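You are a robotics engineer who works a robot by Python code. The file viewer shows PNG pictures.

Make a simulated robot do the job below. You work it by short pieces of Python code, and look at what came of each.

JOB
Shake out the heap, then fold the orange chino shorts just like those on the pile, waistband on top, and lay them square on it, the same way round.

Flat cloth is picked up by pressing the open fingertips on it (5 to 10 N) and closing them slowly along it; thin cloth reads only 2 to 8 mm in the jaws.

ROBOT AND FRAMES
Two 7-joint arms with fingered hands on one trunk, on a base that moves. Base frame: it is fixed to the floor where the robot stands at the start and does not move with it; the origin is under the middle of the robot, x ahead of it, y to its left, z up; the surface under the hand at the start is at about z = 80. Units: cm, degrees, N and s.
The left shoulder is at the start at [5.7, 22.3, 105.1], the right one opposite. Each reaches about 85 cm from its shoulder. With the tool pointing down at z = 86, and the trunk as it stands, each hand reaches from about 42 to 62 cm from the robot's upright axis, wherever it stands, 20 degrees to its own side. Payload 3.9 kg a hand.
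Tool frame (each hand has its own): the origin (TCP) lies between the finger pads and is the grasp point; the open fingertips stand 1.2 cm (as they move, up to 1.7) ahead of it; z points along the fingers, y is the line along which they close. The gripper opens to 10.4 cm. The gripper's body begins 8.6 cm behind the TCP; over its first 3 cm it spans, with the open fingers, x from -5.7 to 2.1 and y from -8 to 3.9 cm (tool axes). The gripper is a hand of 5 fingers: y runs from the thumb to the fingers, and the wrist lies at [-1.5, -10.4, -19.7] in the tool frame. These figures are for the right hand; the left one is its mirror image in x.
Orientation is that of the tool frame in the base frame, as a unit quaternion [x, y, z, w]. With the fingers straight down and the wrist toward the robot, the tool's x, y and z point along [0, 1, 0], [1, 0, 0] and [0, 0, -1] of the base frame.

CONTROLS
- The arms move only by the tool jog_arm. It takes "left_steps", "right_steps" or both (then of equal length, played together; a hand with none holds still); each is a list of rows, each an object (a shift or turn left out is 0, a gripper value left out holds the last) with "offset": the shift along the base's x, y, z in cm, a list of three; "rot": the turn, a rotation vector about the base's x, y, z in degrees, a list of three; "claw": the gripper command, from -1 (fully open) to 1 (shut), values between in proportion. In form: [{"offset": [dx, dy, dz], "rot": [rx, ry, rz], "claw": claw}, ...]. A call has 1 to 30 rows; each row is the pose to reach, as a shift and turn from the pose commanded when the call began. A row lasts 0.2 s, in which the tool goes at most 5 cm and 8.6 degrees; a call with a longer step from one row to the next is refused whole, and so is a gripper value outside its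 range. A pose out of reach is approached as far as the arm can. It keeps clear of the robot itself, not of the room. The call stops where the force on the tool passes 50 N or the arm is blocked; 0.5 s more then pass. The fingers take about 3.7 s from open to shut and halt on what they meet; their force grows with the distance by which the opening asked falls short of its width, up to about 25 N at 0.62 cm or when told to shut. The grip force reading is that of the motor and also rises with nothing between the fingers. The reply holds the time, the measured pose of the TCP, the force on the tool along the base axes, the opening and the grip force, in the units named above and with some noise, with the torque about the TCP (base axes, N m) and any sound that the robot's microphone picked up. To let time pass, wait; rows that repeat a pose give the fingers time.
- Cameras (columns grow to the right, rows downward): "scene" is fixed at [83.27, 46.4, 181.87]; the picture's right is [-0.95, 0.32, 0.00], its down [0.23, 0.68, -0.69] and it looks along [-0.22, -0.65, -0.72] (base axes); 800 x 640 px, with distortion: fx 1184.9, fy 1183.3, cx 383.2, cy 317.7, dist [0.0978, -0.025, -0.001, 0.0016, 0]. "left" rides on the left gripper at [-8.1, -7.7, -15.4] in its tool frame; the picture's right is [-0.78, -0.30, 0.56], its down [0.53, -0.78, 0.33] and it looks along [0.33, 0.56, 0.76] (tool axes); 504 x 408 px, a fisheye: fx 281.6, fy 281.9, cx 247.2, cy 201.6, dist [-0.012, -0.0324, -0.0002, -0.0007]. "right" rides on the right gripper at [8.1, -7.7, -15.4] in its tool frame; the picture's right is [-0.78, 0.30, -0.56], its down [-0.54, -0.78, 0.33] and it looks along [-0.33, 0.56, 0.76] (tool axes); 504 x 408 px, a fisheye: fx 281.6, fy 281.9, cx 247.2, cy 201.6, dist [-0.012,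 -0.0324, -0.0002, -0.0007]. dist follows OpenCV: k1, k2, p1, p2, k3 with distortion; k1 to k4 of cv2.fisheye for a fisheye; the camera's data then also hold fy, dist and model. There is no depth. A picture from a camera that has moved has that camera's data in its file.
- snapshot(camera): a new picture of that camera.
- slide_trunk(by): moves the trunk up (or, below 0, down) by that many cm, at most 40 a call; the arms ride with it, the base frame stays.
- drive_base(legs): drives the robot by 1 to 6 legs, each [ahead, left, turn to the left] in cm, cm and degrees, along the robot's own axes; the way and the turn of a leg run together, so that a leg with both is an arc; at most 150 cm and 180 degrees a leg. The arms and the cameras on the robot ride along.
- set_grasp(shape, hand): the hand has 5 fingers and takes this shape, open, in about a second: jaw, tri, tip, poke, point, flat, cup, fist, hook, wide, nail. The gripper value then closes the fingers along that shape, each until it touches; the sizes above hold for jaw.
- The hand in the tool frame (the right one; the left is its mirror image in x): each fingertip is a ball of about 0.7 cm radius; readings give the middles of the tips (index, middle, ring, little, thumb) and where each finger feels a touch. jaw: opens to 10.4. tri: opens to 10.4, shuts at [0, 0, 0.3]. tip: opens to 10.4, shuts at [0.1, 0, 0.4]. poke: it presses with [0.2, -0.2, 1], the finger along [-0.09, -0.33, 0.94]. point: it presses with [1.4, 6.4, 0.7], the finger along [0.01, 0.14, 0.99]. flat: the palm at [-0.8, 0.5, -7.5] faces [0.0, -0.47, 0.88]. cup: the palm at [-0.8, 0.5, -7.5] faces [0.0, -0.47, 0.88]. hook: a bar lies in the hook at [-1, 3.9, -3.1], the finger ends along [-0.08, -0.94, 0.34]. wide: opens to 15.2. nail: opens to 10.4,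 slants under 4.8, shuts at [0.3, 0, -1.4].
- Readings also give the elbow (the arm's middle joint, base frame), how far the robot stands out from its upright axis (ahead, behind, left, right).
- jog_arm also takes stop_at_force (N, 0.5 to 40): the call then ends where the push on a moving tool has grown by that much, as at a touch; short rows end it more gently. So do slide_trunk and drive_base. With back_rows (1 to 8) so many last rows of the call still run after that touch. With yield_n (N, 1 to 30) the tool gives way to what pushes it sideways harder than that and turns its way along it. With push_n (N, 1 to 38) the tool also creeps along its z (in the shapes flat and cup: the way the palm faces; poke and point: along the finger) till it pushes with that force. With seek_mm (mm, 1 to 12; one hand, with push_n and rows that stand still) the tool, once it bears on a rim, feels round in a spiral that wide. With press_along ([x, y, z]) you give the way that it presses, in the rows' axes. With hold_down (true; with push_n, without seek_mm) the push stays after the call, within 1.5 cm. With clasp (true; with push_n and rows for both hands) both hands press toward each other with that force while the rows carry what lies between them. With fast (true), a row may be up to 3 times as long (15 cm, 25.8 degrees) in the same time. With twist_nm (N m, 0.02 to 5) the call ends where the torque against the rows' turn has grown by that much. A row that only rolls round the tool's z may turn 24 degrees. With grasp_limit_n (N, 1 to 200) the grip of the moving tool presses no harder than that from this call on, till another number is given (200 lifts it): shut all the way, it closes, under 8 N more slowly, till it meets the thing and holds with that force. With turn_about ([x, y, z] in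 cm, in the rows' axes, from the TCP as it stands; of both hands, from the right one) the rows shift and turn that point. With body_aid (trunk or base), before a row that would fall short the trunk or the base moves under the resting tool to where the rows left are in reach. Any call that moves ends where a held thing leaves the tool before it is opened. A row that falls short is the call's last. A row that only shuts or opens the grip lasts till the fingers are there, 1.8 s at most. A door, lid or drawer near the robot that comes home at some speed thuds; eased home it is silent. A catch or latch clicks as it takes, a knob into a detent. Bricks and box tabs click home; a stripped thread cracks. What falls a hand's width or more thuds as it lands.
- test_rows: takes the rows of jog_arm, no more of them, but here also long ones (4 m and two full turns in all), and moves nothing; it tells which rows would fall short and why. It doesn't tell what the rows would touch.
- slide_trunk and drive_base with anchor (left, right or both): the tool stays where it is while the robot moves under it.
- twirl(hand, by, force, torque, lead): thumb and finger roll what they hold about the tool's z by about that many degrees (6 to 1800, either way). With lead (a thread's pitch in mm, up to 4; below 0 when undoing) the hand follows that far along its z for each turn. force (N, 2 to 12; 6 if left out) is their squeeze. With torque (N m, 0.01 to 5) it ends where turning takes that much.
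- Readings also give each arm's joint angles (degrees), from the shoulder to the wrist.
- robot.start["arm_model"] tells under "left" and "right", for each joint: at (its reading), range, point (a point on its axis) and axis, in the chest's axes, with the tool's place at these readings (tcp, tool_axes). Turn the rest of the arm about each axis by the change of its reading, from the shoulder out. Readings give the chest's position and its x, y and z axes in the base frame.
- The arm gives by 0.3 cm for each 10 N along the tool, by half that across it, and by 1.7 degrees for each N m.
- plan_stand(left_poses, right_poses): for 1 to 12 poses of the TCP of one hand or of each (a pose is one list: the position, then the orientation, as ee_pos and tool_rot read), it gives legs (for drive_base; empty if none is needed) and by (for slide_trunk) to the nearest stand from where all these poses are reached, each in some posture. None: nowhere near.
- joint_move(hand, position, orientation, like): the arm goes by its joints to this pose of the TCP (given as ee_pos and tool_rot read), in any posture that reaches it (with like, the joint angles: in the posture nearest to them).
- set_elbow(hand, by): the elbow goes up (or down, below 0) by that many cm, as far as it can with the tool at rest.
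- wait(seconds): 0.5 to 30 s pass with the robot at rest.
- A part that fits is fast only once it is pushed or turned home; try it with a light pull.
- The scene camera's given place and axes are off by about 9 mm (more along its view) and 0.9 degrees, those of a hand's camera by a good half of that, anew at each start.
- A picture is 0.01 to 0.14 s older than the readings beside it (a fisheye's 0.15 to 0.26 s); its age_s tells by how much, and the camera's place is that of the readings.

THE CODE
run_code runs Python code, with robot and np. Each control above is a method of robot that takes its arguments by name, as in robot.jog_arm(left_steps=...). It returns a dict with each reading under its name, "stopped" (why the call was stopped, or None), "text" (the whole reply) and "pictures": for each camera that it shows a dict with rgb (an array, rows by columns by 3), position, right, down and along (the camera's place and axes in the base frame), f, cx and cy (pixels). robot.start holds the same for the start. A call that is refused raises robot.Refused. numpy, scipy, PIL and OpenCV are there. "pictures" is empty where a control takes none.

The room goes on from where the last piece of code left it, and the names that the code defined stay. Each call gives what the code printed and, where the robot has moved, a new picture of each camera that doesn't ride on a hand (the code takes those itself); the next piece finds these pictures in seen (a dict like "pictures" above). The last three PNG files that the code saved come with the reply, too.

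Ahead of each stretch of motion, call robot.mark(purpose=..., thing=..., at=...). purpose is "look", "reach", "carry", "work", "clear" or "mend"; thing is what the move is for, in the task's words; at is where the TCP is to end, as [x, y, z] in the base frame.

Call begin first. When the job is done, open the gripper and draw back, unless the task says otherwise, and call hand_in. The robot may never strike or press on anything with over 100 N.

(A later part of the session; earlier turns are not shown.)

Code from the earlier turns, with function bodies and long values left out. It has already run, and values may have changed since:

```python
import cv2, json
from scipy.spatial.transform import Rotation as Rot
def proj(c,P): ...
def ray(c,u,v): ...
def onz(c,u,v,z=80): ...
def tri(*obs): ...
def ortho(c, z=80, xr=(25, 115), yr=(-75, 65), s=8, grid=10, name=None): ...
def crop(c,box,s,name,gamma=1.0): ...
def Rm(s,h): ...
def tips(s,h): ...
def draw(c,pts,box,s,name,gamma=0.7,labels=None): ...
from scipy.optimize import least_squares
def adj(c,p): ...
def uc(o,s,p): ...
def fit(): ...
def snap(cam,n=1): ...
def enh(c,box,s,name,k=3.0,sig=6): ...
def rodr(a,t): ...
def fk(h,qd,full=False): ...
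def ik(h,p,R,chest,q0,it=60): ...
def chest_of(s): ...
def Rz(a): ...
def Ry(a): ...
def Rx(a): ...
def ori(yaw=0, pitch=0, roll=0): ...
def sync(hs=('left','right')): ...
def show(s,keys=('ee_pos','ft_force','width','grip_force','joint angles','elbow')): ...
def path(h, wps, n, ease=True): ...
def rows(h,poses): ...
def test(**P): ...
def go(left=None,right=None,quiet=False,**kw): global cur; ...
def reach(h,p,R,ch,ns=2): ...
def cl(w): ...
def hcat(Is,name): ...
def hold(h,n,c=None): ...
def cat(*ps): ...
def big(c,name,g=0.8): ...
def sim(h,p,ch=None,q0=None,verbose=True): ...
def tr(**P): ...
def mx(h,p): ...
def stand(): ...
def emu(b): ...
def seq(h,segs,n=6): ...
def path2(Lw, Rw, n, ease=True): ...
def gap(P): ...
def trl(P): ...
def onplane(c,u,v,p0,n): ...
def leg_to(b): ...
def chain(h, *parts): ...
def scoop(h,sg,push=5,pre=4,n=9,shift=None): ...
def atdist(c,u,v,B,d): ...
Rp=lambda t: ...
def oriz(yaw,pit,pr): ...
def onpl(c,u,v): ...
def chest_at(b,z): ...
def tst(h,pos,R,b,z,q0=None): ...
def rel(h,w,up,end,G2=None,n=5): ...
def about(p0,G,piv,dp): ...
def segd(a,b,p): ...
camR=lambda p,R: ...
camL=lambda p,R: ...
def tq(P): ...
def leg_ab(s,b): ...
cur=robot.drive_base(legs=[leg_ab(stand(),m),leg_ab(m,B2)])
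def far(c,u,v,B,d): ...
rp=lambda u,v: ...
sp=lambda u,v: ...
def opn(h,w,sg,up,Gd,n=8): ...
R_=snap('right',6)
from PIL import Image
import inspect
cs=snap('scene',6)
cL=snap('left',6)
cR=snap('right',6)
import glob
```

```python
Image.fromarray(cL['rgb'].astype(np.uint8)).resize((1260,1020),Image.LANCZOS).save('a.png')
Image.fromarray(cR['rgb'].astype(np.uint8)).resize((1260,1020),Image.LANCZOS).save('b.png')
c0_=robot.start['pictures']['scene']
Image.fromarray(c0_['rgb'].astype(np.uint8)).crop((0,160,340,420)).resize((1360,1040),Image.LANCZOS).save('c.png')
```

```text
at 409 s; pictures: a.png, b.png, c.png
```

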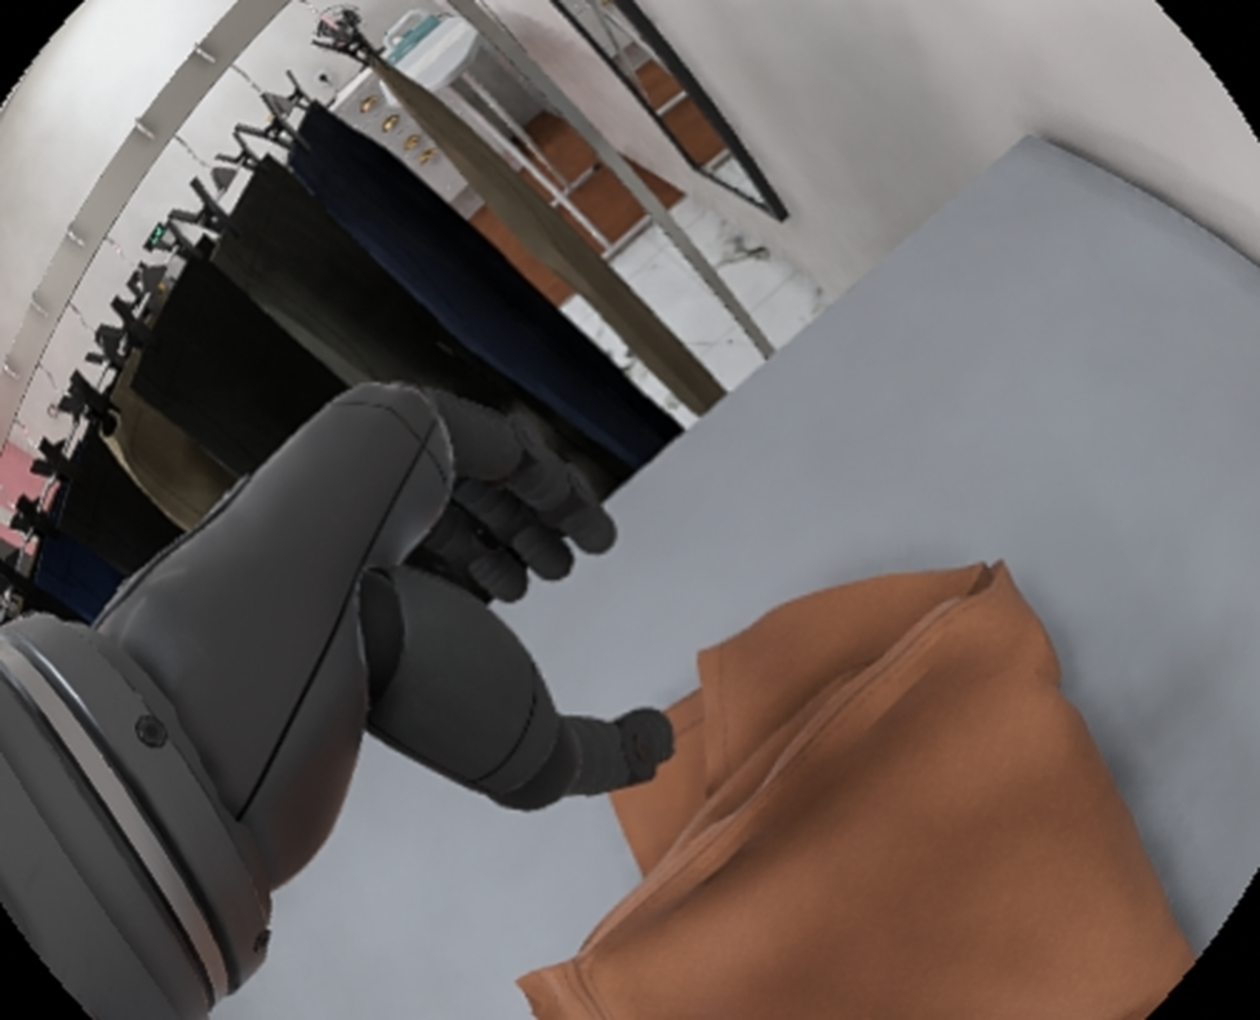

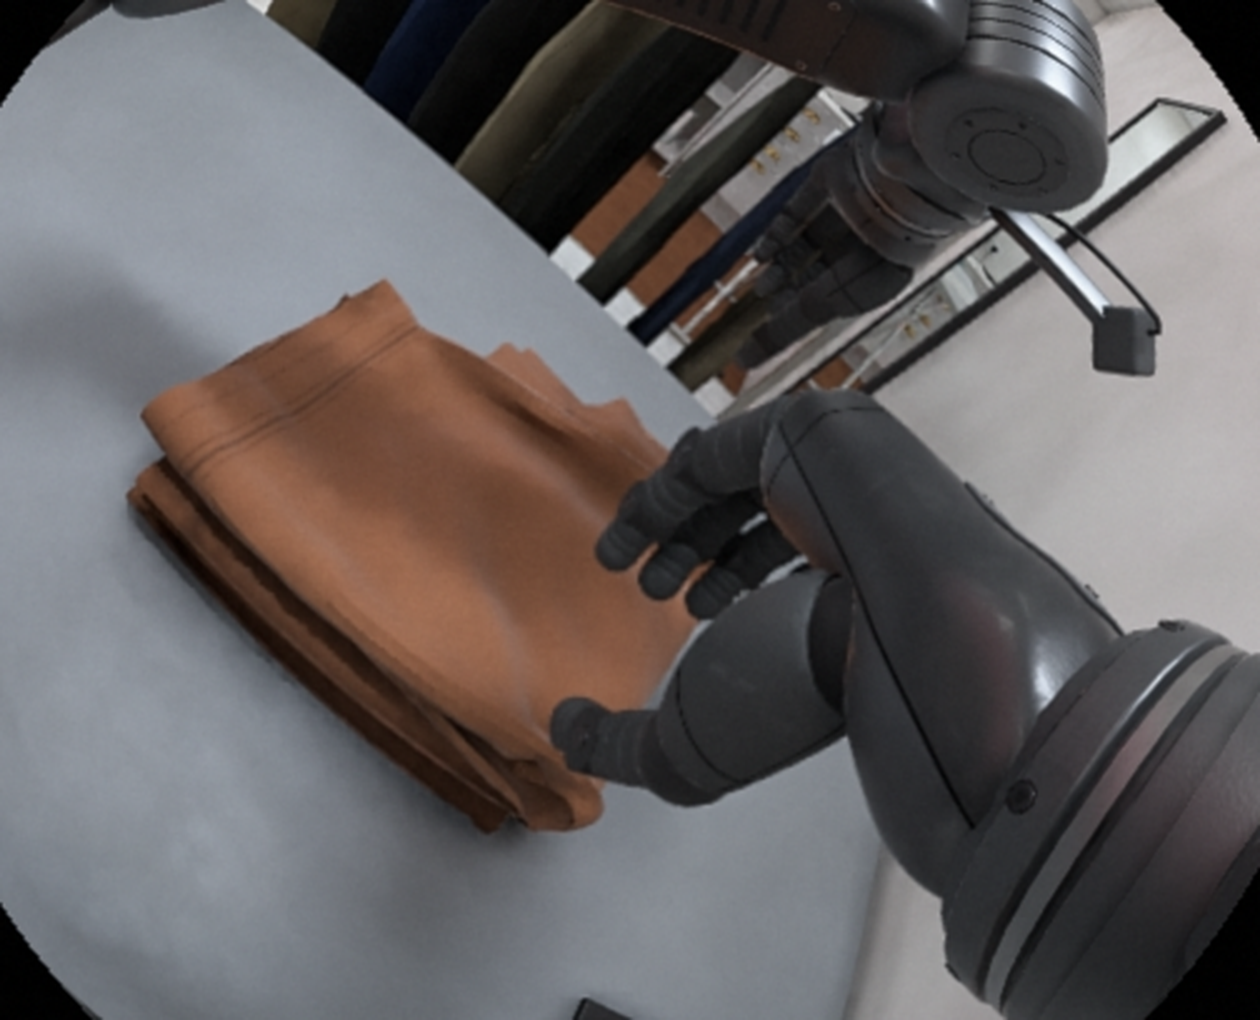

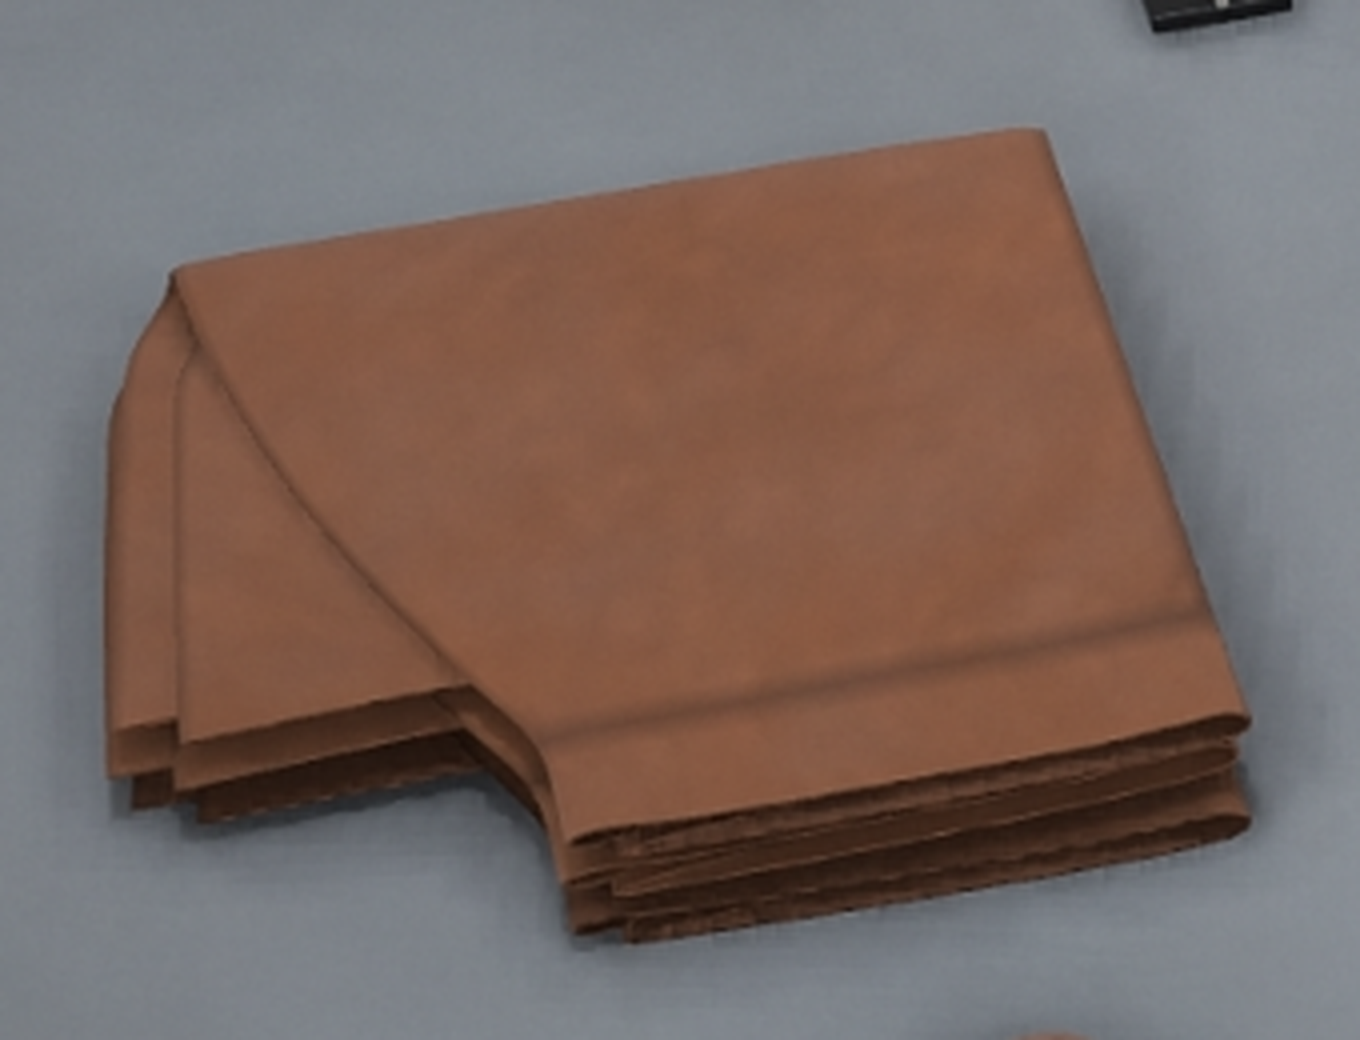

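```python
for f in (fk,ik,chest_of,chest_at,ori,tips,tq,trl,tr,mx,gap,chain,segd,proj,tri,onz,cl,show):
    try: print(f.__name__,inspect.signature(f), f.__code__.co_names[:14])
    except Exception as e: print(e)
print(json.dumps(robot.start['arm_model']['left'],default=str)[:1800])
print({k:(v if k not in('pictures','text') else '...') for k,v in cur.items()})
print(np.round(ori(-80,45,-20),2) if not hasattr(ori(0,0,0),'as_matrix') else np.round(ori(-80,45,-20).as_matrix(),2))
```

```text
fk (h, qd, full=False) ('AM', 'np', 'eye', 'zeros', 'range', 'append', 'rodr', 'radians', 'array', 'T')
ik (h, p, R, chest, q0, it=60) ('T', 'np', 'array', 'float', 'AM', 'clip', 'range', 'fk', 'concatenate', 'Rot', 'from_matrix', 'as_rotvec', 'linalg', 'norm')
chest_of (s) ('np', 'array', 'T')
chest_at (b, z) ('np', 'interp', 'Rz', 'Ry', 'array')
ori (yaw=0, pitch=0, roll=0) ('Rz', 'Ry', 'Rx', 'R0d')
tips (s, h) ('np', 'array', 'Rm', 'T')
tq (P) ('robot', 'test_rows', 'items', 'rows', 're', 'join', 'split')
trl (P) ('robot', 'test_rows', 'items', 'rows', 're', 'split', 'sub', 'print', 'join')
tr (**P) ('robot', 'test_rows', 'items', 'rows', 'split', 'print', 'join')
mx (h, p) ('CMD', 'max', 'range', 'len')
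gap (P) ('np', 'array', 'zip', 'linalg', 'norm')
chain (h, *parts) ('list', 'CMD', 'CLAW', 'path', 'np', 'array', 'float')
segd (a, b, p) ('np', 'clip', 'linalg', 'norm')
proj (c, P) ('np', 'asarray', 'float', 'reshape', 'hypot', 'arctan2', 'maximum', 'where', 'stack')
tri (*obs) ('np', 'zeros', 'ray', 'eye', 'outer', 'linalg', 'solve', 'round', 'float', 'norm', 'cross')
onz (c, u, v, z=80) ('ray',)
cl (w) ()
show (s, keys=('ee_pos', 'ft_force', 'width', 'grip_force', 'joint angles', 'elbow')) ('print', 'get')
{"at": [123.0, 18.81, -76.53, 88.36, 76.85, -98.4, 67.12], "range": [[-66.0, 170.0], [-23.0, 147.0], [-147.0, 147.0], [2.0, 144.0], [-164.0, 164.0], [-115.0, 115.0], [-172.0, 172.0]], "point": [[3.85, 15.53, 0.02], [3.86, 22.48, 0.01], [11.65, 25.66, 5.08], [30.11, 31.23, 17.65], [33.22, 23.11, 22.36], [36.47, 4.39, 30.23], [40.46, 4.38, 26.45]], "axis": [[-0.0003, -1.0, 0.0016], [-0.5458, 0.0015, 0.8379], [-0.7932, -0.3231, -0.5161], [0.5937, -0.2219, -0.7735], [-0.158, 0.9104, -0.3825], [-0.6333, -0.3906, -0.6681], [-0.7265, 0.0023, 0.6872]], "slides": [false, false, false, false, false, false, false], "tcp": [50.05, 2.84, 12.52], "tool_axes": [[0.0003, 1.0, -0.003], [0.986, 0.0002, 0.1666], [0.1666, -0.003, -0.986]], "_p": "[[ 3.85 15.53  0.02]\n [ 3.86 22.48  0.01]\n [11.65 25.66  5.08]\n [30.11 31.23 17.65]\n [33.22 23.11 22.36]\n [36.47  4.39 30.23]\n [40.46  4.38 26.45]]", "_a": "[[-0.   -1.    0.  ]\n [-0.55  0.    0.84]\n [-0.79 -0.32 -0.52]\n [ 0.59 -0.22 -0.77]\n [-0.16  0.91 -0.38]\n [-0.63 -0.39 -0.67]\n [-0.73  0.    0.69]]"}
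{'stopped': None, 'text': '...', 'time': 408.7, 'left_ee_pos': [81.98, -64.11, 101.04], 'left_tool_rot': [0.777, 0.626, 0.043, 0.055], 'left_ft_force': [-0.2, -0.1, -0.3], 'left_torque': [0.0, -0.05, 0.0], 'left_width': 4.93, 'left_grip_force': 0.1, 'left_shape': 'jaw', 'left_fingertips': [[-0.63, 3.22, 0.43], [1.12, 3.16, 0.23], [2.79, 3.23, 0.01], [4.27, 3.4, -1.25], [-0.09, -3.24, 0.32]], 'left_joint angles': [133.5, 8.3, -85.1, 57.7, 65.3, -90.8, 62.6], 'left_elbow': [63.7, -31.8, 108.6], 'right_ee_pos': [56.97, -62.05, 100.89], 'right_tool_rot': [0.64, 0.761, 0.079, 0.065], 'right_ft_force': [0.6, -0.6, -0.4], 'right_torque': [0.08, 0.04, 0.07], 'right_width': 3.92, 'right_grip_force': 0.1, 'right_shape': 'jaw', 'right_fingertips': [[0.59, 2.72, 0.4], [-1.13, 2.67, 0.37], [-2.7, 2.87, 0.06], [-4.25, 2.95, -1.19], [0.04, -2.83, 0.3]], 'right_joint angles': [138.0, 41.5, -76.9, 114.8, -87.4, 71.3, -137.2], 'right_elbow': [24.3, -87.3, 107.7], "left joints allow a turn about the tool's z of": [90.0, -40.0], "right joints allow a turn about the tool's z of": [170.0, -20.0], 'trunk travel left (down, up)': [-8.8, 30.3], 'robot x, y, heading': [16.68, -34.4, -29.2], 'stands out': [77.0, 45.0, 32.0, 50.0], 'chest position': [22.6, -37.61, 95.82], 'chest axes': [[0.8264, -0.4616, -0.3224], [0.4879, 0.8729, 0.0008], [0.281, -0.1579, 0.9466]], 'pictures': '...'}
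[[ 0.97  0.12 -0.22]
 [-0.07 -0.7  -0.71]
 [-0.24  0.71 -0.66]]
at 409 s; pictures: none, as the robot has not moved
```

```python
def FK(h,q,chp=None,chR=None):
    m=robot.start['arm_model'][h]
    Pj=np.array(m['point'],float);A=np.array(m['axis'],float);at=np.array(m['at'],float)
    Rr=np.eye(3);t=np.zeros(3);pts=[]
    for i in range(7):
        pts.append(Rr@Pj[i]+t)
        Ri=Rot.from_rotvec(A[i]/np.linalg.norm(A[i])*np.radians(q[i]-at[i])).as_matrix()
        t=t+Rr@(Pj[i]-Ri@Pj[i]);Rr=Rr@Ri
    p=Rr@np.array(m['tcp'])+t;Rt=Rr@np.array(m['tool_axes']).T
    if chp is None: chp=np.array(cur['chest position']);chR=np.array(cur['chest axes']).T
    return chp+chR@p,chR@Rt,np.array(pts)@chR.T+chp
for h in('left','right'):
    p,Rt,pts=FK(h,cur[h+'_joint angles']);print(p.round(1),pts.round(1))
def scan(h,p,Rt,chp=None,chR=None,zs=range(84,116,4),q0=None):
    rg=np.array(robot.start['arm_model'][h]['range'])
    q0=np.array(cur[h+'_joint angles']) if q0 is None else np.array(q0)
    for z in zs:
        def f(q):
            pp,RR,pts=FK(h,q,chp,chR)
            return np.r_[pp-p,30*Rot.from_matrix(RR@Rt.T).as_rotvec(),0.05*(pts[3][2]-z),0.0003*(q-q0)]
        r=least_squares(f,np.clip(q0,rg[:,0]+3.1,rg[:,1]-3.1),bounds=(rg[:,0]+3,rg[:,1]-3))
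        pp,RR,pts=FK(h,r.x,chp,chR)
        print(z,r.x.round(0),'err',np.linalg.norm(r.fun[:6]).round(2),'el',pts[3].round(0),'j6',pts[5].round(0),'j7',pts[6].round(0))
for o in[(-80,45,0),(-80,40,-15)]:
    Rt=ori(*o);print(o,'cam',(np.array([86.5,-64,86.2])+Rt@[-8.1,-7.7,-15.4]).round(1),'wrist',(np.array([86.5,-64,86.2])+Rt@[1.5,-10.4,-19.7]).round(1))
    scan('left',np.array([86.5,-64,86.2]),Rt)
```

```text
[ 82.  -63.9 101.2] [[ 33.4 -25.8  94.6]
 [ 36.8 -19.8  94.6]
 [ 45.2 -22.8  98.7]
 [ 64.  -31.8 108.5]
 [ 67.  -40.4 112.3]
 [ 69.5 -59.6 119.3]
 [ 73.3 -60.4 115.4]]
[ 57.  -61.8 101. ] [[ 18.4 -52.6  94.6]
 [ 15.  -58.7  94.6]
 [ 17.4 -67.5  98.2]
 [ 24.6 -87.3 107.7]
 [ 31.3 -81.2 111.8]
 [ 43.2 -65.7 118.2]
 [ 47.2 -65.  114.6]]
(-80, 45, 0) cam [ 75.7 -49.3  91.6] wrist [ 84.3 -42.8  92.8]
84 [ 84.  32. -49.  74. 101. -34. -38.] err 0.0 el [ 68. -19.  84.] j6 [ 84. -43.  93.] j7 [ 85. -48.  92.]
88 [ 93.  36. -66.  74. 118. -25. -44.] err 0.0 el [ 69. -17.  88.] j6 [ 84. -43.  93.] j7 [ 85. -48.  92.]
92 [103.  38. -83.  74. 142. -19. -59.] err 0.0 el [ 69. -16.  92.] j6 [ 84. -43.  93.] j7 [ 85. -48.  92.]
96 [108.  39. -92.  74. 161. -16. -72.] err 0.01 el [ 69. -16.  94.] j6 [ 84. -43.  93.] j7 [ 85. -48.  92.]
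100 [108.  39. -92.  74. 161. -16. -72.] err 0.02 el [ 69. -16.  94.] j6 [ 84. -43.  93.] j7 [ 85. -48.  92.]
104 [108.  39. -93.  74. 161. -16. -72.] err 0.04 el [ 69. -16.  94.] j6 [ 84. -43.  93.] j7 [ 85. -48.  92.]
108 [108.  39. -93.  74. 161. -16. -72.] err 0.05 el [ 69. -16.  94.] j6 [ 84. -43.  93.] j7 [ 85. -48.  92.]
112 [108.  39. -93.  74. 161. -16. -72.] err 0.07 el [ 69. -16.  94.] j6 [ 84. -43.  93.] j7 [ 85. -48.  92.]
(-80, 40, -15) cam [ 79.8 -48.1  94.3] wrist [ 89.5 -43.2  93.8]
84 [ 86.  21. -32.  55. 101. -59. -44.] err 0.0 el [ 67. -25.  84.] j6 [ 89. -43.  94.] j7 [ 89. -49.  93.]
88 [ 94.  28. -57.  55. 125. -49. -50.] err 0.0 el [ 69. -22.  88.] j6 [ 89. -43.  94.] j7 [ 89. -49.  93.]
92 [103.  31. -78.  55. 149. -43. -59.] err 0.0 el [ 69. -20.  92.] j6 [ 89. -43.  94.] j7 [ 89. -49.  93.]
96 [107.  32. -89.  55. 161. -41. -65.] err 0.01 el [ 70. -20.  94.] j6 [ 89. -43.  94.] j7 [ 89. -49.  93.]
100 [107.  32. -89.  55. 161. -41. -65.] err 0.02 el [ 70. -20.  94.] j6 [ 89. -43.  94.] j7 [ 89. -49.  93.]
104 [108.  32. -89.  55. 161. -41. -65.] err 0.03 el [ 70. -20.  94.] j6 [ 89. -43.  94.] j7 [ 89. -49.  93.]
108 [108.  32. -89.  55. 161. -41. -65.] err 0.04 el [ 70. -20.  94.] j6 [ 89. -43.  94.] j7 [ 89. -49.  93.]
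112 [108.  32. -89.  55. 161. -41. -65.] err 0.05 el [ 70. -20.  94.] j6 [ 89. -43.  94.] j7 [ 89. -49.  93.]
at 409 s; pictures: none, as the robot has not moved
```

```python
for z in (95.8,100,105,110,115):
    c=chest_at(stand(),z); print(z,np.round(c[0],1),np.round(c[1][:,0],2))
for z in (105,111):
  c=chest_at(stand(),z)
  for o in[(-80,45,0),(-80,40,-10),(-75,35,0)]:
    Rt=ori(*o);print('chest',z,o,'cam',(np.array([86.5,-64,86.2])+Rt@[-8.1,-7.7,-15.4]).round(1))
    scan('left',np.array([86.5,-64,86.2]),Rt,c[0],c[1],zs=(92,97,102,107))
```

```text
95.8 [ 22.2 -37.5  95.8] [ 0.83 -0.46 -0.32]
100 [ 20.5 -36.6 100. ] [ 0.84 -0.47 -0.26]
105 [ 18.6 -35.4 105. ] [ 0.86 -0.48 -0.18]
110 [ 17.4 -34.8 110. ] [ 0.87 -0.48 -0.12]
115 [ 17.  -34.6 115. ] [ 0.87 -0.49 -0.07]
chest 105 (-80, 45, 0) cam [ 75.7 -49.3  91.6]
92 [ 75.  24. -54.  52. -54.  33. 109.] err 0.0 el [ 63. -21.  92.] j6 [ 84. -43.  93.] j7 [ 85. -48.  92.]
97 [ 86.  28. -83.  52. -14.  27.  89.] err 0.0 el [ 65. -20.  97.] j6 [ 84. -43.  93.] j7 [ 85. -48.  92.]
102 [  97.   27. -110.   52.   30.   28.   65.] err 0.0 el [ 65. -21. 102.] j6 [ 84. -43.  93.] j7 [ 85. -48.  92.]
107 [ 108.   20. -141.   52.   69.   38.   50.] err 0.0 el [ 65. -24. 107.] j6 [ 84. -43.  93.] j7 [ 85. -48.  92.]
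chest 105 (-80, 40, -10) cam [ 78.4 -48.6  93.9]
92 [ 75.   9. -17.  34. -89.  60. 114.] err 0.0 el [ 61. -28.  92.] j6 [ 88. -43.  94.] j7 [ 88. -49.  93.]
97 [ 86.  20. -72.  34. -31.  46. 104.] err 0.0 el [ 64. -24.  97.] j6 [ 88. -43.  94.] j7 [ 88. -49.  93.]
102 [  98.   19. -115.   34.   19.   45.   87.] err 0.0 el [ 65. -25. 102.] j6 [ 88. -43.  94.] j7 [ 88. -49.  93.]
107 [ 104.   14. -144.   34.   52.   50.   78.] err 0.01 el [ 64. -27. 105.] j6 [ 88. -43.  94.] j7 [ 88. -48.  93.]
chest 105 (-75, 35, 0) cam [ 74.8 -51.5  94.4]
92 [ 74.  22. -48.  57.  91. -37. -41.] err 0.0 el [ 63. -22.  92.] j6 [ 83. -44.  96.] j7 [ 84. -49.  95.]
97 [ 85.  28. -75.  57. -62.  25. 133.] err 0.0 el [ 65. -20.  97.] j6 [ 83. -44.  96.] j7 [ 84. -49.  95.]
102 [ 97.  28. -99.  57. -22.  18. 111.] err 0.0 el [ 65. -20. 102.] j6 [ 83. -44.  96.] j7 [ 84. -49.  95.]
107 [ 108.   24. -125.   57.   33.   19.   74.] err 0.0 el [ 65. -22. 107.] j6 [ 83. -44.  96.] j7 [ 84. -49.  95.]
chest 111 (-80, 45, 0) cam [ 75.7 -49.3  91.6]
92 [ 62.   3.  -0.  36. -99.  54.  98.] err 0.01 el [ 57. -29.  94.] j6 [ 84. -43.  93.] j7 [ 85. -48.  92.]
97 [ 69.  17. -53.  36. -43.  38.  91.] err 0.0 el [ 61. -24.  97.] j6 [ 84. -43.  93.] j7 [ 85. -48.  92.]
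102 [ 81.  20. -95.  36.  11.  35.  70.] err 0.0 el [ 63. -24. 102.] j6 [ 84. -43.  93.] j7 [ 85. -48.  92.]
107 [  92.   14. -141.   36.   67.   44.   53.] err 0.0 el [ 63. -27. 107.] j6 [ 84. -43.  93.] j7 [ 85. -48.  92.]
chest 111 (-80, 40, -10) cam [ 78.4 -48.6  93.9]
92 [  83.    6. -144.    6.   50.   58.   85.] err 0.76 el [ 60. -31. 102.] j6 [ 87. -43.  94.] j7 [ 87. -48.  93.]
97 [  84.    6. -140.    6.   47.   58.   85.] err 0.76 el [ 60. -31. 102.] j6 [ 87. -43.  94.] j7 [ 87. -48.  93.]
102 [  83.    7. -123.    7.   29.   57.   85.] err 0.75 el [ 60. -30. 102.] j6 [ 87. -43.  94.] j7 [ 87. -48.  93.]
107 [  84.    6. -140.    8.   47.   57.   84.] err 0.75 el [ 60. -30. 102.] j6 [ 87. -43.  94.] j7 [ 87. -48.  93.]
chest 111 (-75, 35, 0) cam [ 74.8 -51.5  94.4]
92 [  61.    2.   -2.   45. -119.   53.  118.] err 0.01 el [ 56. -30.  93.] j6 [ 83. -44.  96.] j7 [ 84. -49.  95.]
97 [ 69.  18. -50.  45. -76.  34. 121.] err 0.0 el [ 61. -24.  97.] j6 [ 83. -44.  96.] j7 [ 84. -49.  95.]
102 [ 80.  22. -83.  45. -33.  24. 106.] err 0.0 el [ 63. -22. 102.] j6 [ 83. -44.  96.] j7 [ 84. -49.  95.]
107 [  91.   21. -114.   45.   21.   22.   77.] err 0.0 el [ 64. -23. 107.] j6 [ 83. -44.  96.] j7 [ 84. -49.  95.]
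at 409 s; pictures: none, as the robot has not moved
```

```python
def solve(h,p,Rt,z,q0):
    rg=np.array(robot.start['arm_model'][h]['range'])
    def f(q):
        pp,RR,pts=FK(h,q)
        return np.r_[pp-p,30*Rot.from_matrix(RR@Rt.T).as_rotvec(),0.05*(pts[3][2]-z),0.0003*(q-q0)]
    r=least_squares(f,q0,bounds=(rg[:,0]+3,rg[:,1]-3));return r.x,np.linalg.norm(r.fun[:6])
qb=np.array([120,25,-110,60,30,35,70.])
for p,o in[((86.5,-64,86.2),(-80,45,-10)),((87,-56,85.5),(-80,45,-10)),((90,-54,90),(-80,45,-10)),((91,-52,90),(-80,50,-10))]:
    Rt=ori(*o);p=np.array(p,float);print(p,o,'cam',(p+Rt@[-8.1,-7.7,-15.4]).round(1))
    scan('left',p,Rt,zs=(98,101,104),q0=qb)
p=np.array([90,-54,90.]);Rt=ori(-80,45,-10)
q1,e=solve('left',p,Rt,102,qb);q0=np.array(cur['left_joint angles'])
for s_ in np.linspace(0,1,11):
    pp,RR,pts=FK('left',q0+(q1-q0)*s_)
    print(round(s_,1),'tcp',pp.round(0),'cam',(pp+RR@[-8.1,-7.7,-15.4]).round(0),'el',pts[3].round(0),'wr',pts[5].round(0))
# view
def vcam(h,p,Rt):
    c=dict(cL if h=='left' else cR); p0=np.array(cur[h+'_ee_pos']);R0_=Rot.from_quat(cur[h+'_tool_rot']).as_matrix()
    M=Rt@R0_.T
    c['position']=p+M@(np.array(c['position'])-p0)
    for k in('right','down','along'): c[k]=M@np.array(c[k])
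    return c
print(cL.keys())
c=vcam('left',p,Rt)
print(proj(c,np.array([[88.7,-61.8,86],[82,-61,84.5],[88,-52.7,83],[86,-68,84],[78.5,-44.3,87.2]])).round(0))
```

```text
[ 86.5 -64.   86.2] (-80, 45, -10) cam [ 78.3 -48.   92.5]
98 [ 117.   34. -112.   63.   19.   32.   87.] err 0.0 el [ 69. -19.  98.] j6 [ 88. -43.  92.] j7 [ 88. -48.  92.]
101 [ 124.   30. -126.   63.   39.   35.   76.] err 0.0 el [ 69. -20. 101.] j6 [ 88. -43.  92.] j7 [ 88. -48.  92.]
104 [ 130.   25. -142.   63.   58.   41.   67.] err 0.0 el [ 68. -23. 104.] j6 [ 88. -43.  92.] j7 [ 88. -48.  92.]
[ 87.  -56.   85.5] (-80, 45, -10) cam [ 78.8 -40.   91.8]
98 [ 119.   45. -113.   71.   17.   36.   85.] err 0.0 el [ 69. -12.  98.] j6 [ 88. -35.  92.] j7 [ 88. -40.  91.]
101 [ 126.   42. -128.   71.   34.   39.   75.] err 0.0 el [ 68. -14. 101.] j6 [ 88. -35.  92.] j7 [ 88. -40.  91.]
104 [ 133.   37. -142.   71.   51.   44.   67.] err 0.0 el [ 68. -16. 104.] j6 [ 88. -35.  92.] j7 [ 88. -40.  91.]
[ 90. -54.  90.] (-80, 45, -10) cam [ 81.8 -38.   96.3]
98 [ 118.   45. -105.   63.    3.   43.   99.] err 0.0 el [ 69. -12.  98.] j6 [ 91. -33.  96.] j7 [ 91. -38.  95.]
101 [ 126.   43. -121.   63.   20.   44.   90.] err 0.0 el [ 68. -13. 101.] j6 [ 91. -33.  96.] j7 [ 91. -38.  95.]
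104 [ 133.   39. -137.   63.   38.   47.   81.] err 0.0 el [ 68. -15. 104.] j6 [ 91. -33.  96.] j7 [ 91. -38.  95.]
[ 91. -52.  90.] (-80, 50, -10) cam [ 82.7 -35.5  94.8]
98 [ 119.   47. -110.   61.   16.   46.   88.] err 0.0 el [ 68. -12.  98.] j6 [ 92. -30.  94.] j7 [ 92. -36.  94.]
101 [ 126.   44. -127.   61.   33.   49.   80.] err 0.0 el [ 68. -13. 101.] j6 [ 92. -30.  94.] j7 [ 92. -36.  94.]
104 [ 133.   39. -144.   61.   50.   54.   72.] err 0.0 el [ 68. -15. 104.] j6 [ 92. -30.  94.] j7 [ 92. -36.  94.]
0.0 tcp [ 82. -64. 101.] cam [ 71. -70. 115.] el [ 64. -32. 108.] wr [ 69. -60. 119.]
0.1 tcp [ 87. -65. 102.] cam [ 74. -68. 115.] el [ 65. -30. 108.] wr [ 72. -58. 117.]
0.2 tcp [ 91. -65. 103.] cam [ 76. -67. 114.] el [ 66. -28. 107.] wr [ 75. -56. 115.]
0.3 tcp [ 95. -66. 104.] cam [ 78. -65. 113.] el [ 66. -27. 107.] wr [ 78. -54. 113.]
0.4 tcp [ 97. -65. 104.] cam [ 80. -62. 112.] el [ 67. -25. 106.] wr [ 81. -51. 111.]
0.5 tcp [ 98. -65. 104.] cam [ 81. -59. 110.] el [ 68. -23. 106.] wr [ 83. -49. 109.]
0.6 tcp [ 98. -64. 103.] cam [ 81. -56. 107.] el [ 68. -21. 105.] wr [ 85. -46. 107.]
0.7 tcp [ 97. -63. 100.] cam [ 82. -52. 105.] el [ 68. -19. 104.] wr [ 87. -43. 104.]
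0.8 tcp [ 95. -61.  97.] cam [ 82. -48. 102.] el [ 68. -17. 103.] wr [ 89. -40. 101.]
0.9 tcp [ 93. -58.  94.] cam [ 82. -43.  99.] el [ 68. -16. 103.] wr [ 90. -36.  99.]
1.0 tcp [ 90. -54.  90.] cam [ 82. -38.  96.] el [ 68. -14. 102.] wr [ 91. -33.  96.]
dict_keys(['position', 'right', 'down', 'along', 'f', 'cx', 'cy', 'fy', 'dist', 'model', 'age_s', 'rgb', 'raw', 'fl'])
[[293. 241.]
 [364. 229.]
 [309. 326.]
 [325. 221.]
 [475. 317.]]
at 409 s; pictures: none, as the robot has not moved
```

```python
p=np.array([89.5,-54.5,89.5]);Rt=ori(-80,45,-10)
q1,e=solve('left',p,Rt,101,qb);print(q1.round(0),e)
robot.mark(purpose='reach',thing='far hem corner of the orange chino shorts',at=p.tolist())
cur=robot.joint_move(hand='left',position=p.tolist(),orientation=Rot.from_matrix(Rt).as_quat().tolist(),like=q1.tolist());sync();show(cur)
cL2=snap('left',6);cs2=snap('scene',4)
Image.fromarray(cL2['rgb'].astype(np.uint8)).resize((1260,1020),Image.LANCZOS).save('a.png')
im=(255*(cL2['rgb'].astype(float)/255)**0.7).astype(np.uint8)
Image.fromarray(im).crop((240,170,460,350)).resize((1320,1080),Image.LANCZOS).save('b.png')
```

```text
[ 126.   43. -121.   64.   21.   43.   88.] 1.149770382019711e-05
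stopped: None t 413.0
left {'ee_pos': [89.52, -54.55, 89.51], 'ft_force': [-0.4, 0.2, -0.3], 'width': 4.93, 'grip_force': 0.0, 'joint angles': [125.1, 43.6, -119.1, 64.7, 18.8, 41.7, 89.9], 'elbow': [68.1, -12.9, 100.8]}
right {'ee_pos': [57.05, -61.93, 100.95], 'ft_force': [0.6, -0.7, -0.2], 'width': 3.92, 'grip_force': 0.0, 'joint angles': [139.2, 41.6, -78.2, 114.7, -86.8, 70.5, -137.3], 'elbow': [24.1, -87.2, 108.1]}
[16.68, -34.4, -29.2] [22.67, -37.51, 95.8] [-8.8, 30.3]
at 413 s; pictures: scene, a.png, b.png
```

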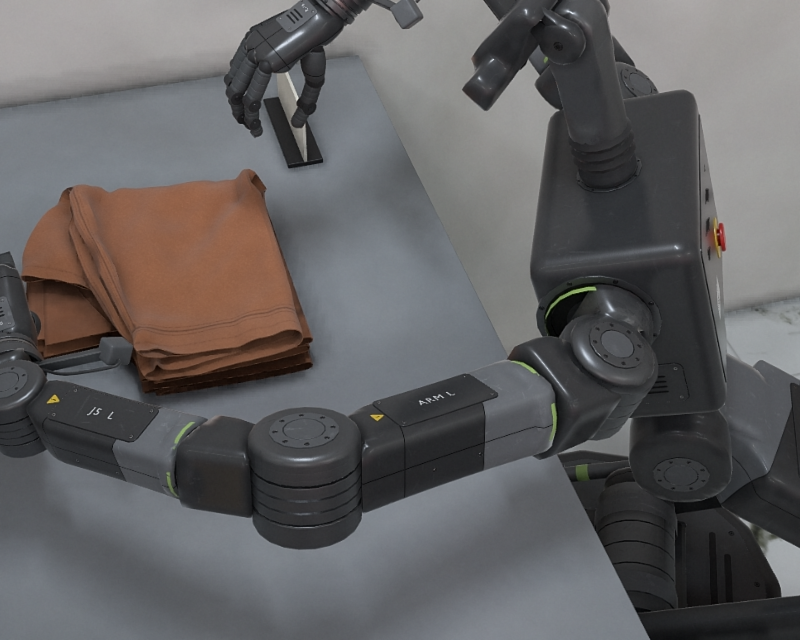

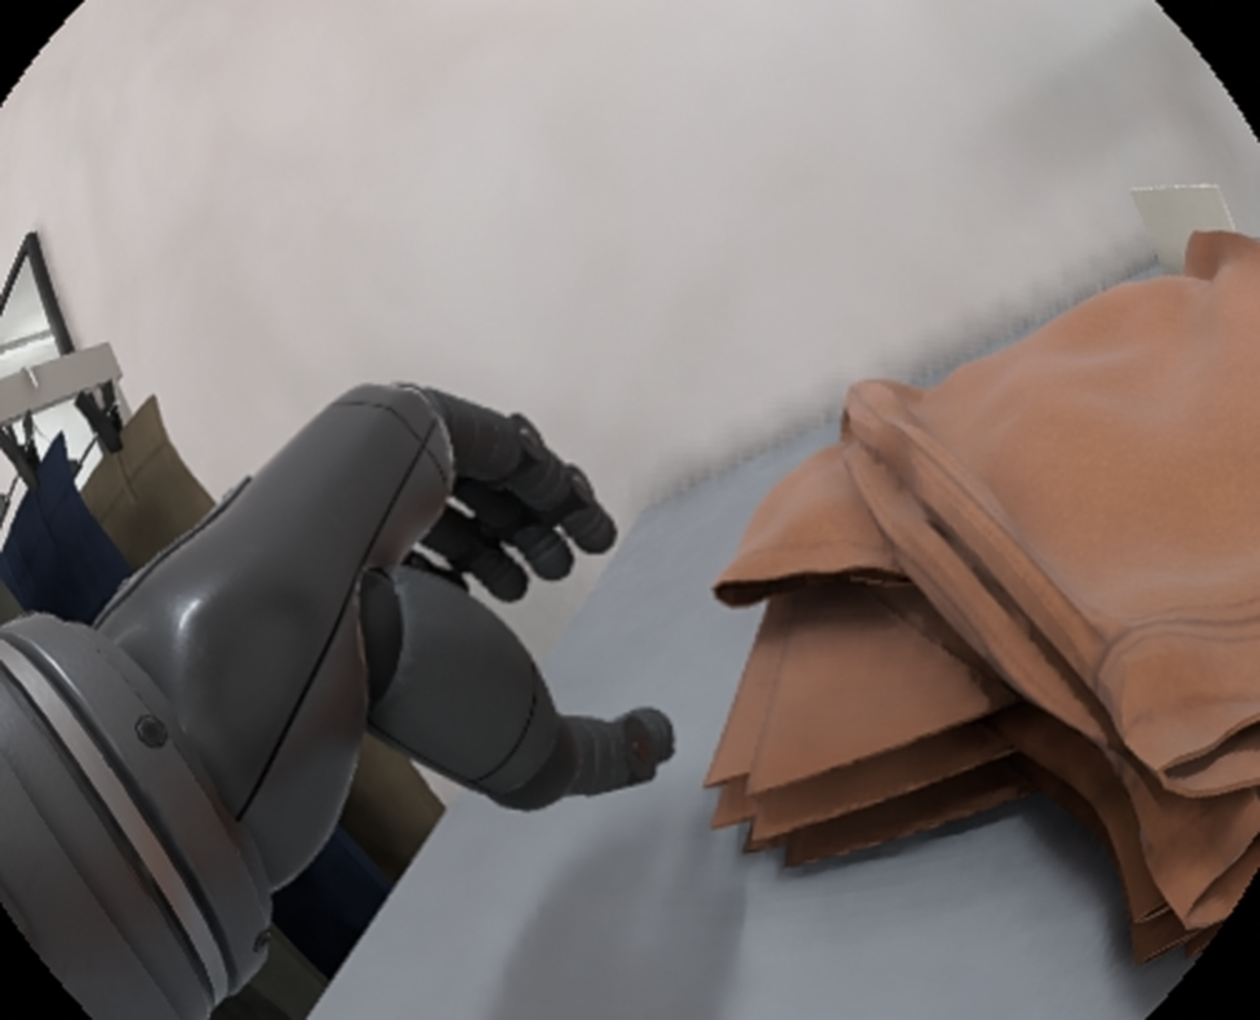

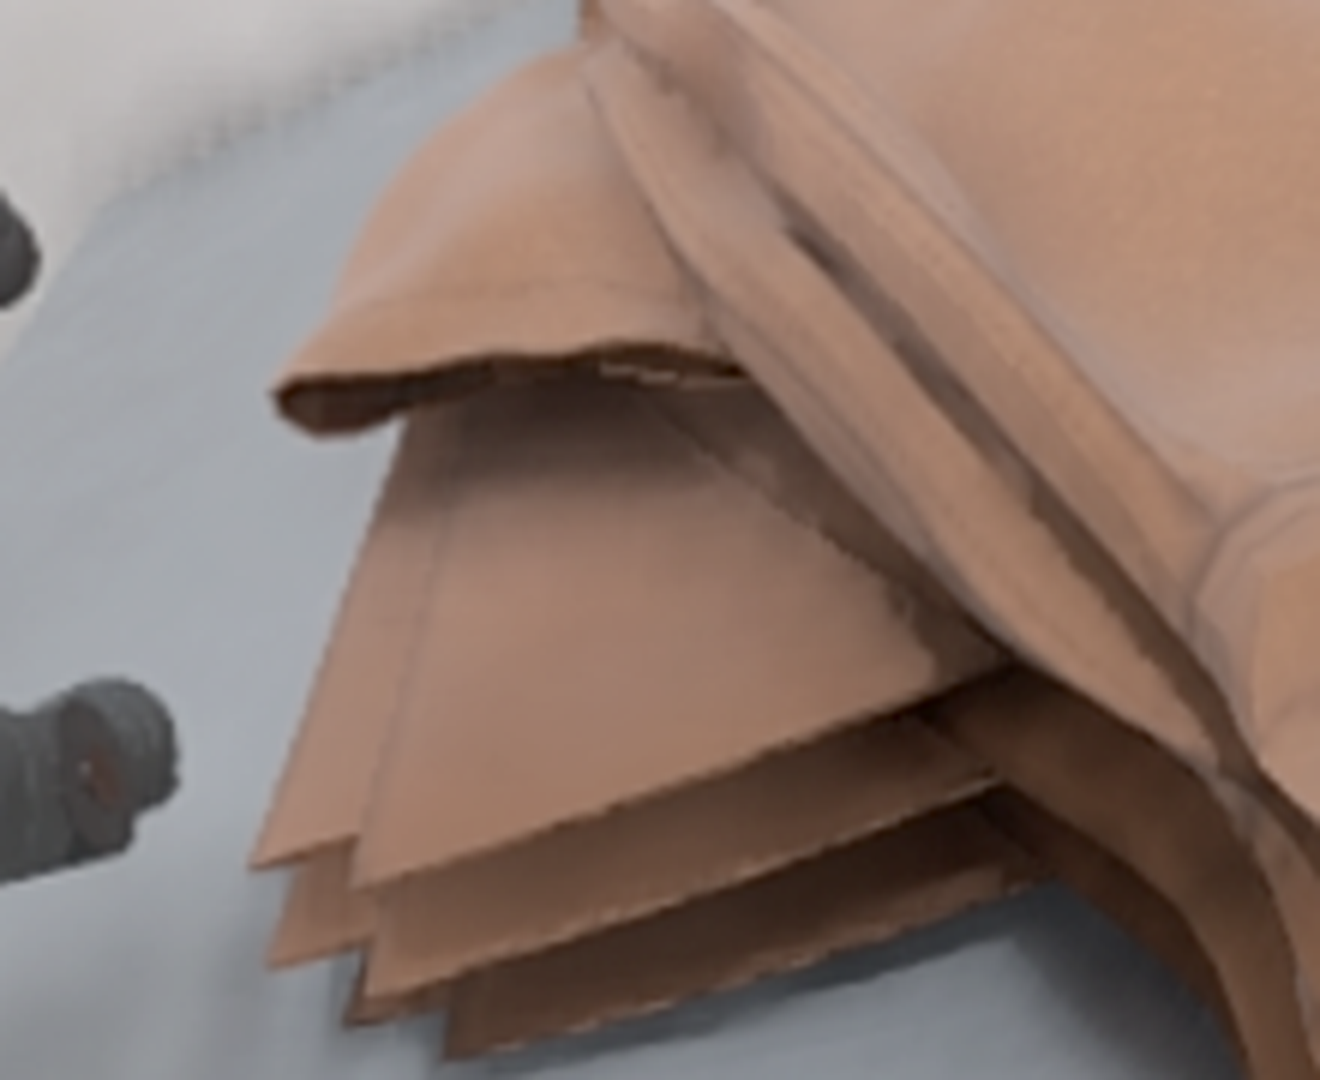

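```python
cL2=snap('left',16);cs2=snap('scene',12)
def enh2(c,box,s,lo,hi,name=None):
    im=np.clip((c['rgb'].astype(float)-lo)/(hi-lo),0,1)**0.7*255
    I=Image.fromarray(im.astype(np.uint8)).crop(box).resize(((box[2]-box[0])*s,(box[3]-box[1])*s),Image.BICUBIC)
    if name: I.save(name)
    return I
enh2(cL2,(275,145,395,265),10,10,170,'a.png')
enh2(cs2,(10,170,130,310),9,10,160,'b.png')
print('corner',tri((cL2,285.5,235),(cs2,21.5,277),(cL,279.5,261)))
for uv in[(340,231),(352,233),(363,233.5)]:
    print(uv,[onz(cL2,*uv,z).round(1) for z in(85.5,84.5,83.7)])
print(cL2['position'])
```

```text
corner (array([ 88.59, -61.84,  86.34]), [0.24, 0.33, 0.17])
(340, 231) [array([ 83.5, -60.2,  85.5]), array([ 83.8, -62.3,  84.5]), array([ 84. , -64. ,  83.7])]
(352, 233) [array([ 82.5, -58.9,  85.5]), array([ 82.7, -60.9,  84.5]), array([ 82.8, -62.5,  83.7])]
(363, 233.5) [array([ 81.7, -58. ,  85.5]), array([ 81.7, -59.9,  84.5]), array([ 81.8, -61.4,  83.7])]
[ 80.89 -38.1   95.97]
at 413 s; pictures: a.png, b.png
```

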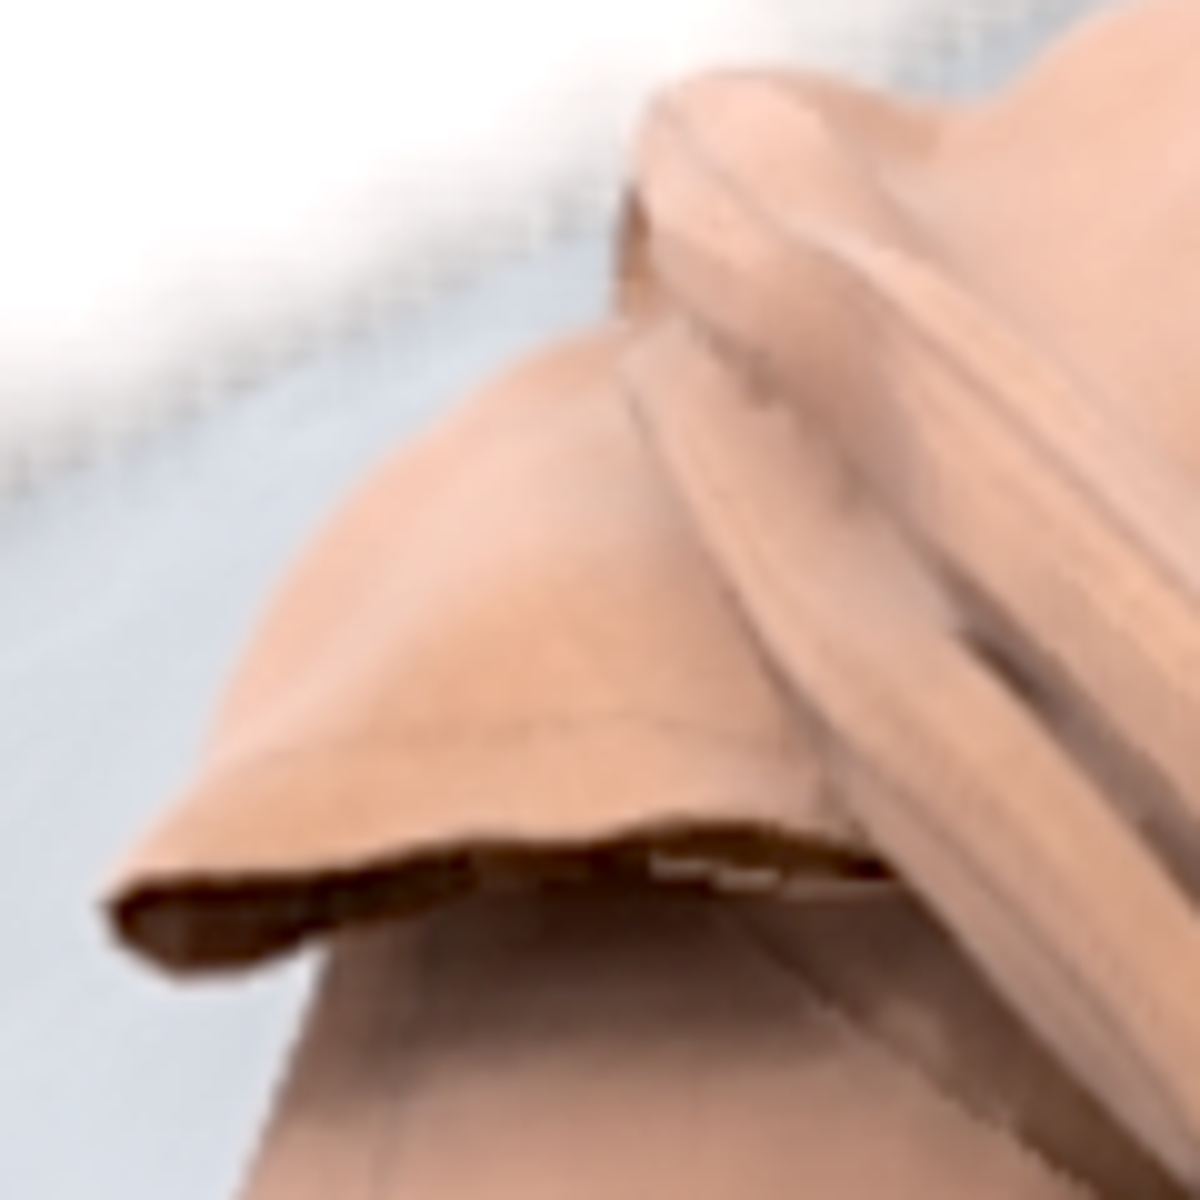

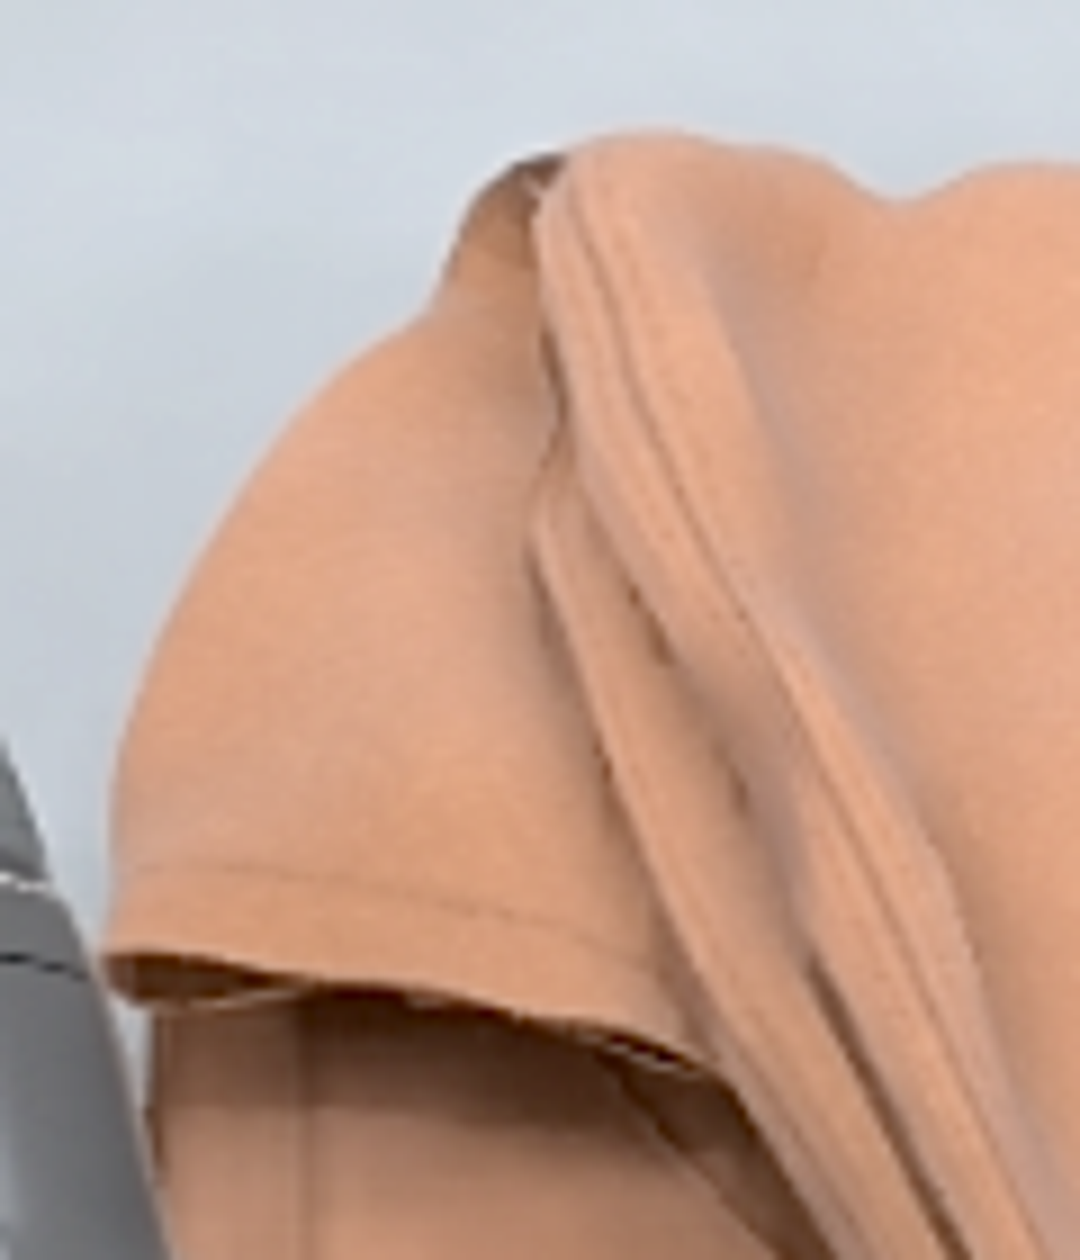

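```python
p=np.array([91,-56.5,87.3]);Rt=ori(-82,60,-10)
print('cam',(p+Rt@[-8.1,-7.7,-15.4]).round(1),'wrist',(p+Rt@[1.5,-10.4,-19.7]).round(1),'thumb',(p+Rt@[0,-3.24,.3]).round(1),'thenar',(p+Rt@[0,-8,-10]).round(1))
P=dict(left=path('left',[(p,Rt)],6))
print(tq(P)); sim('left',P['left'])
```

```text
cam [ 83.2 -39.2  88.9] wrist [ 92.8 -34.3  87.9] thumb [ 90.8 -55.2  84.3] thenar [ 91.  -43.9  85.3]
OK
   left [ 109.   39. -105.   53.   29.   52.   73.] err 0.0 elbow [ 69. -16.  94.] wrist [ 93. -34.  88.]
at 413 s; pictures: scene
```

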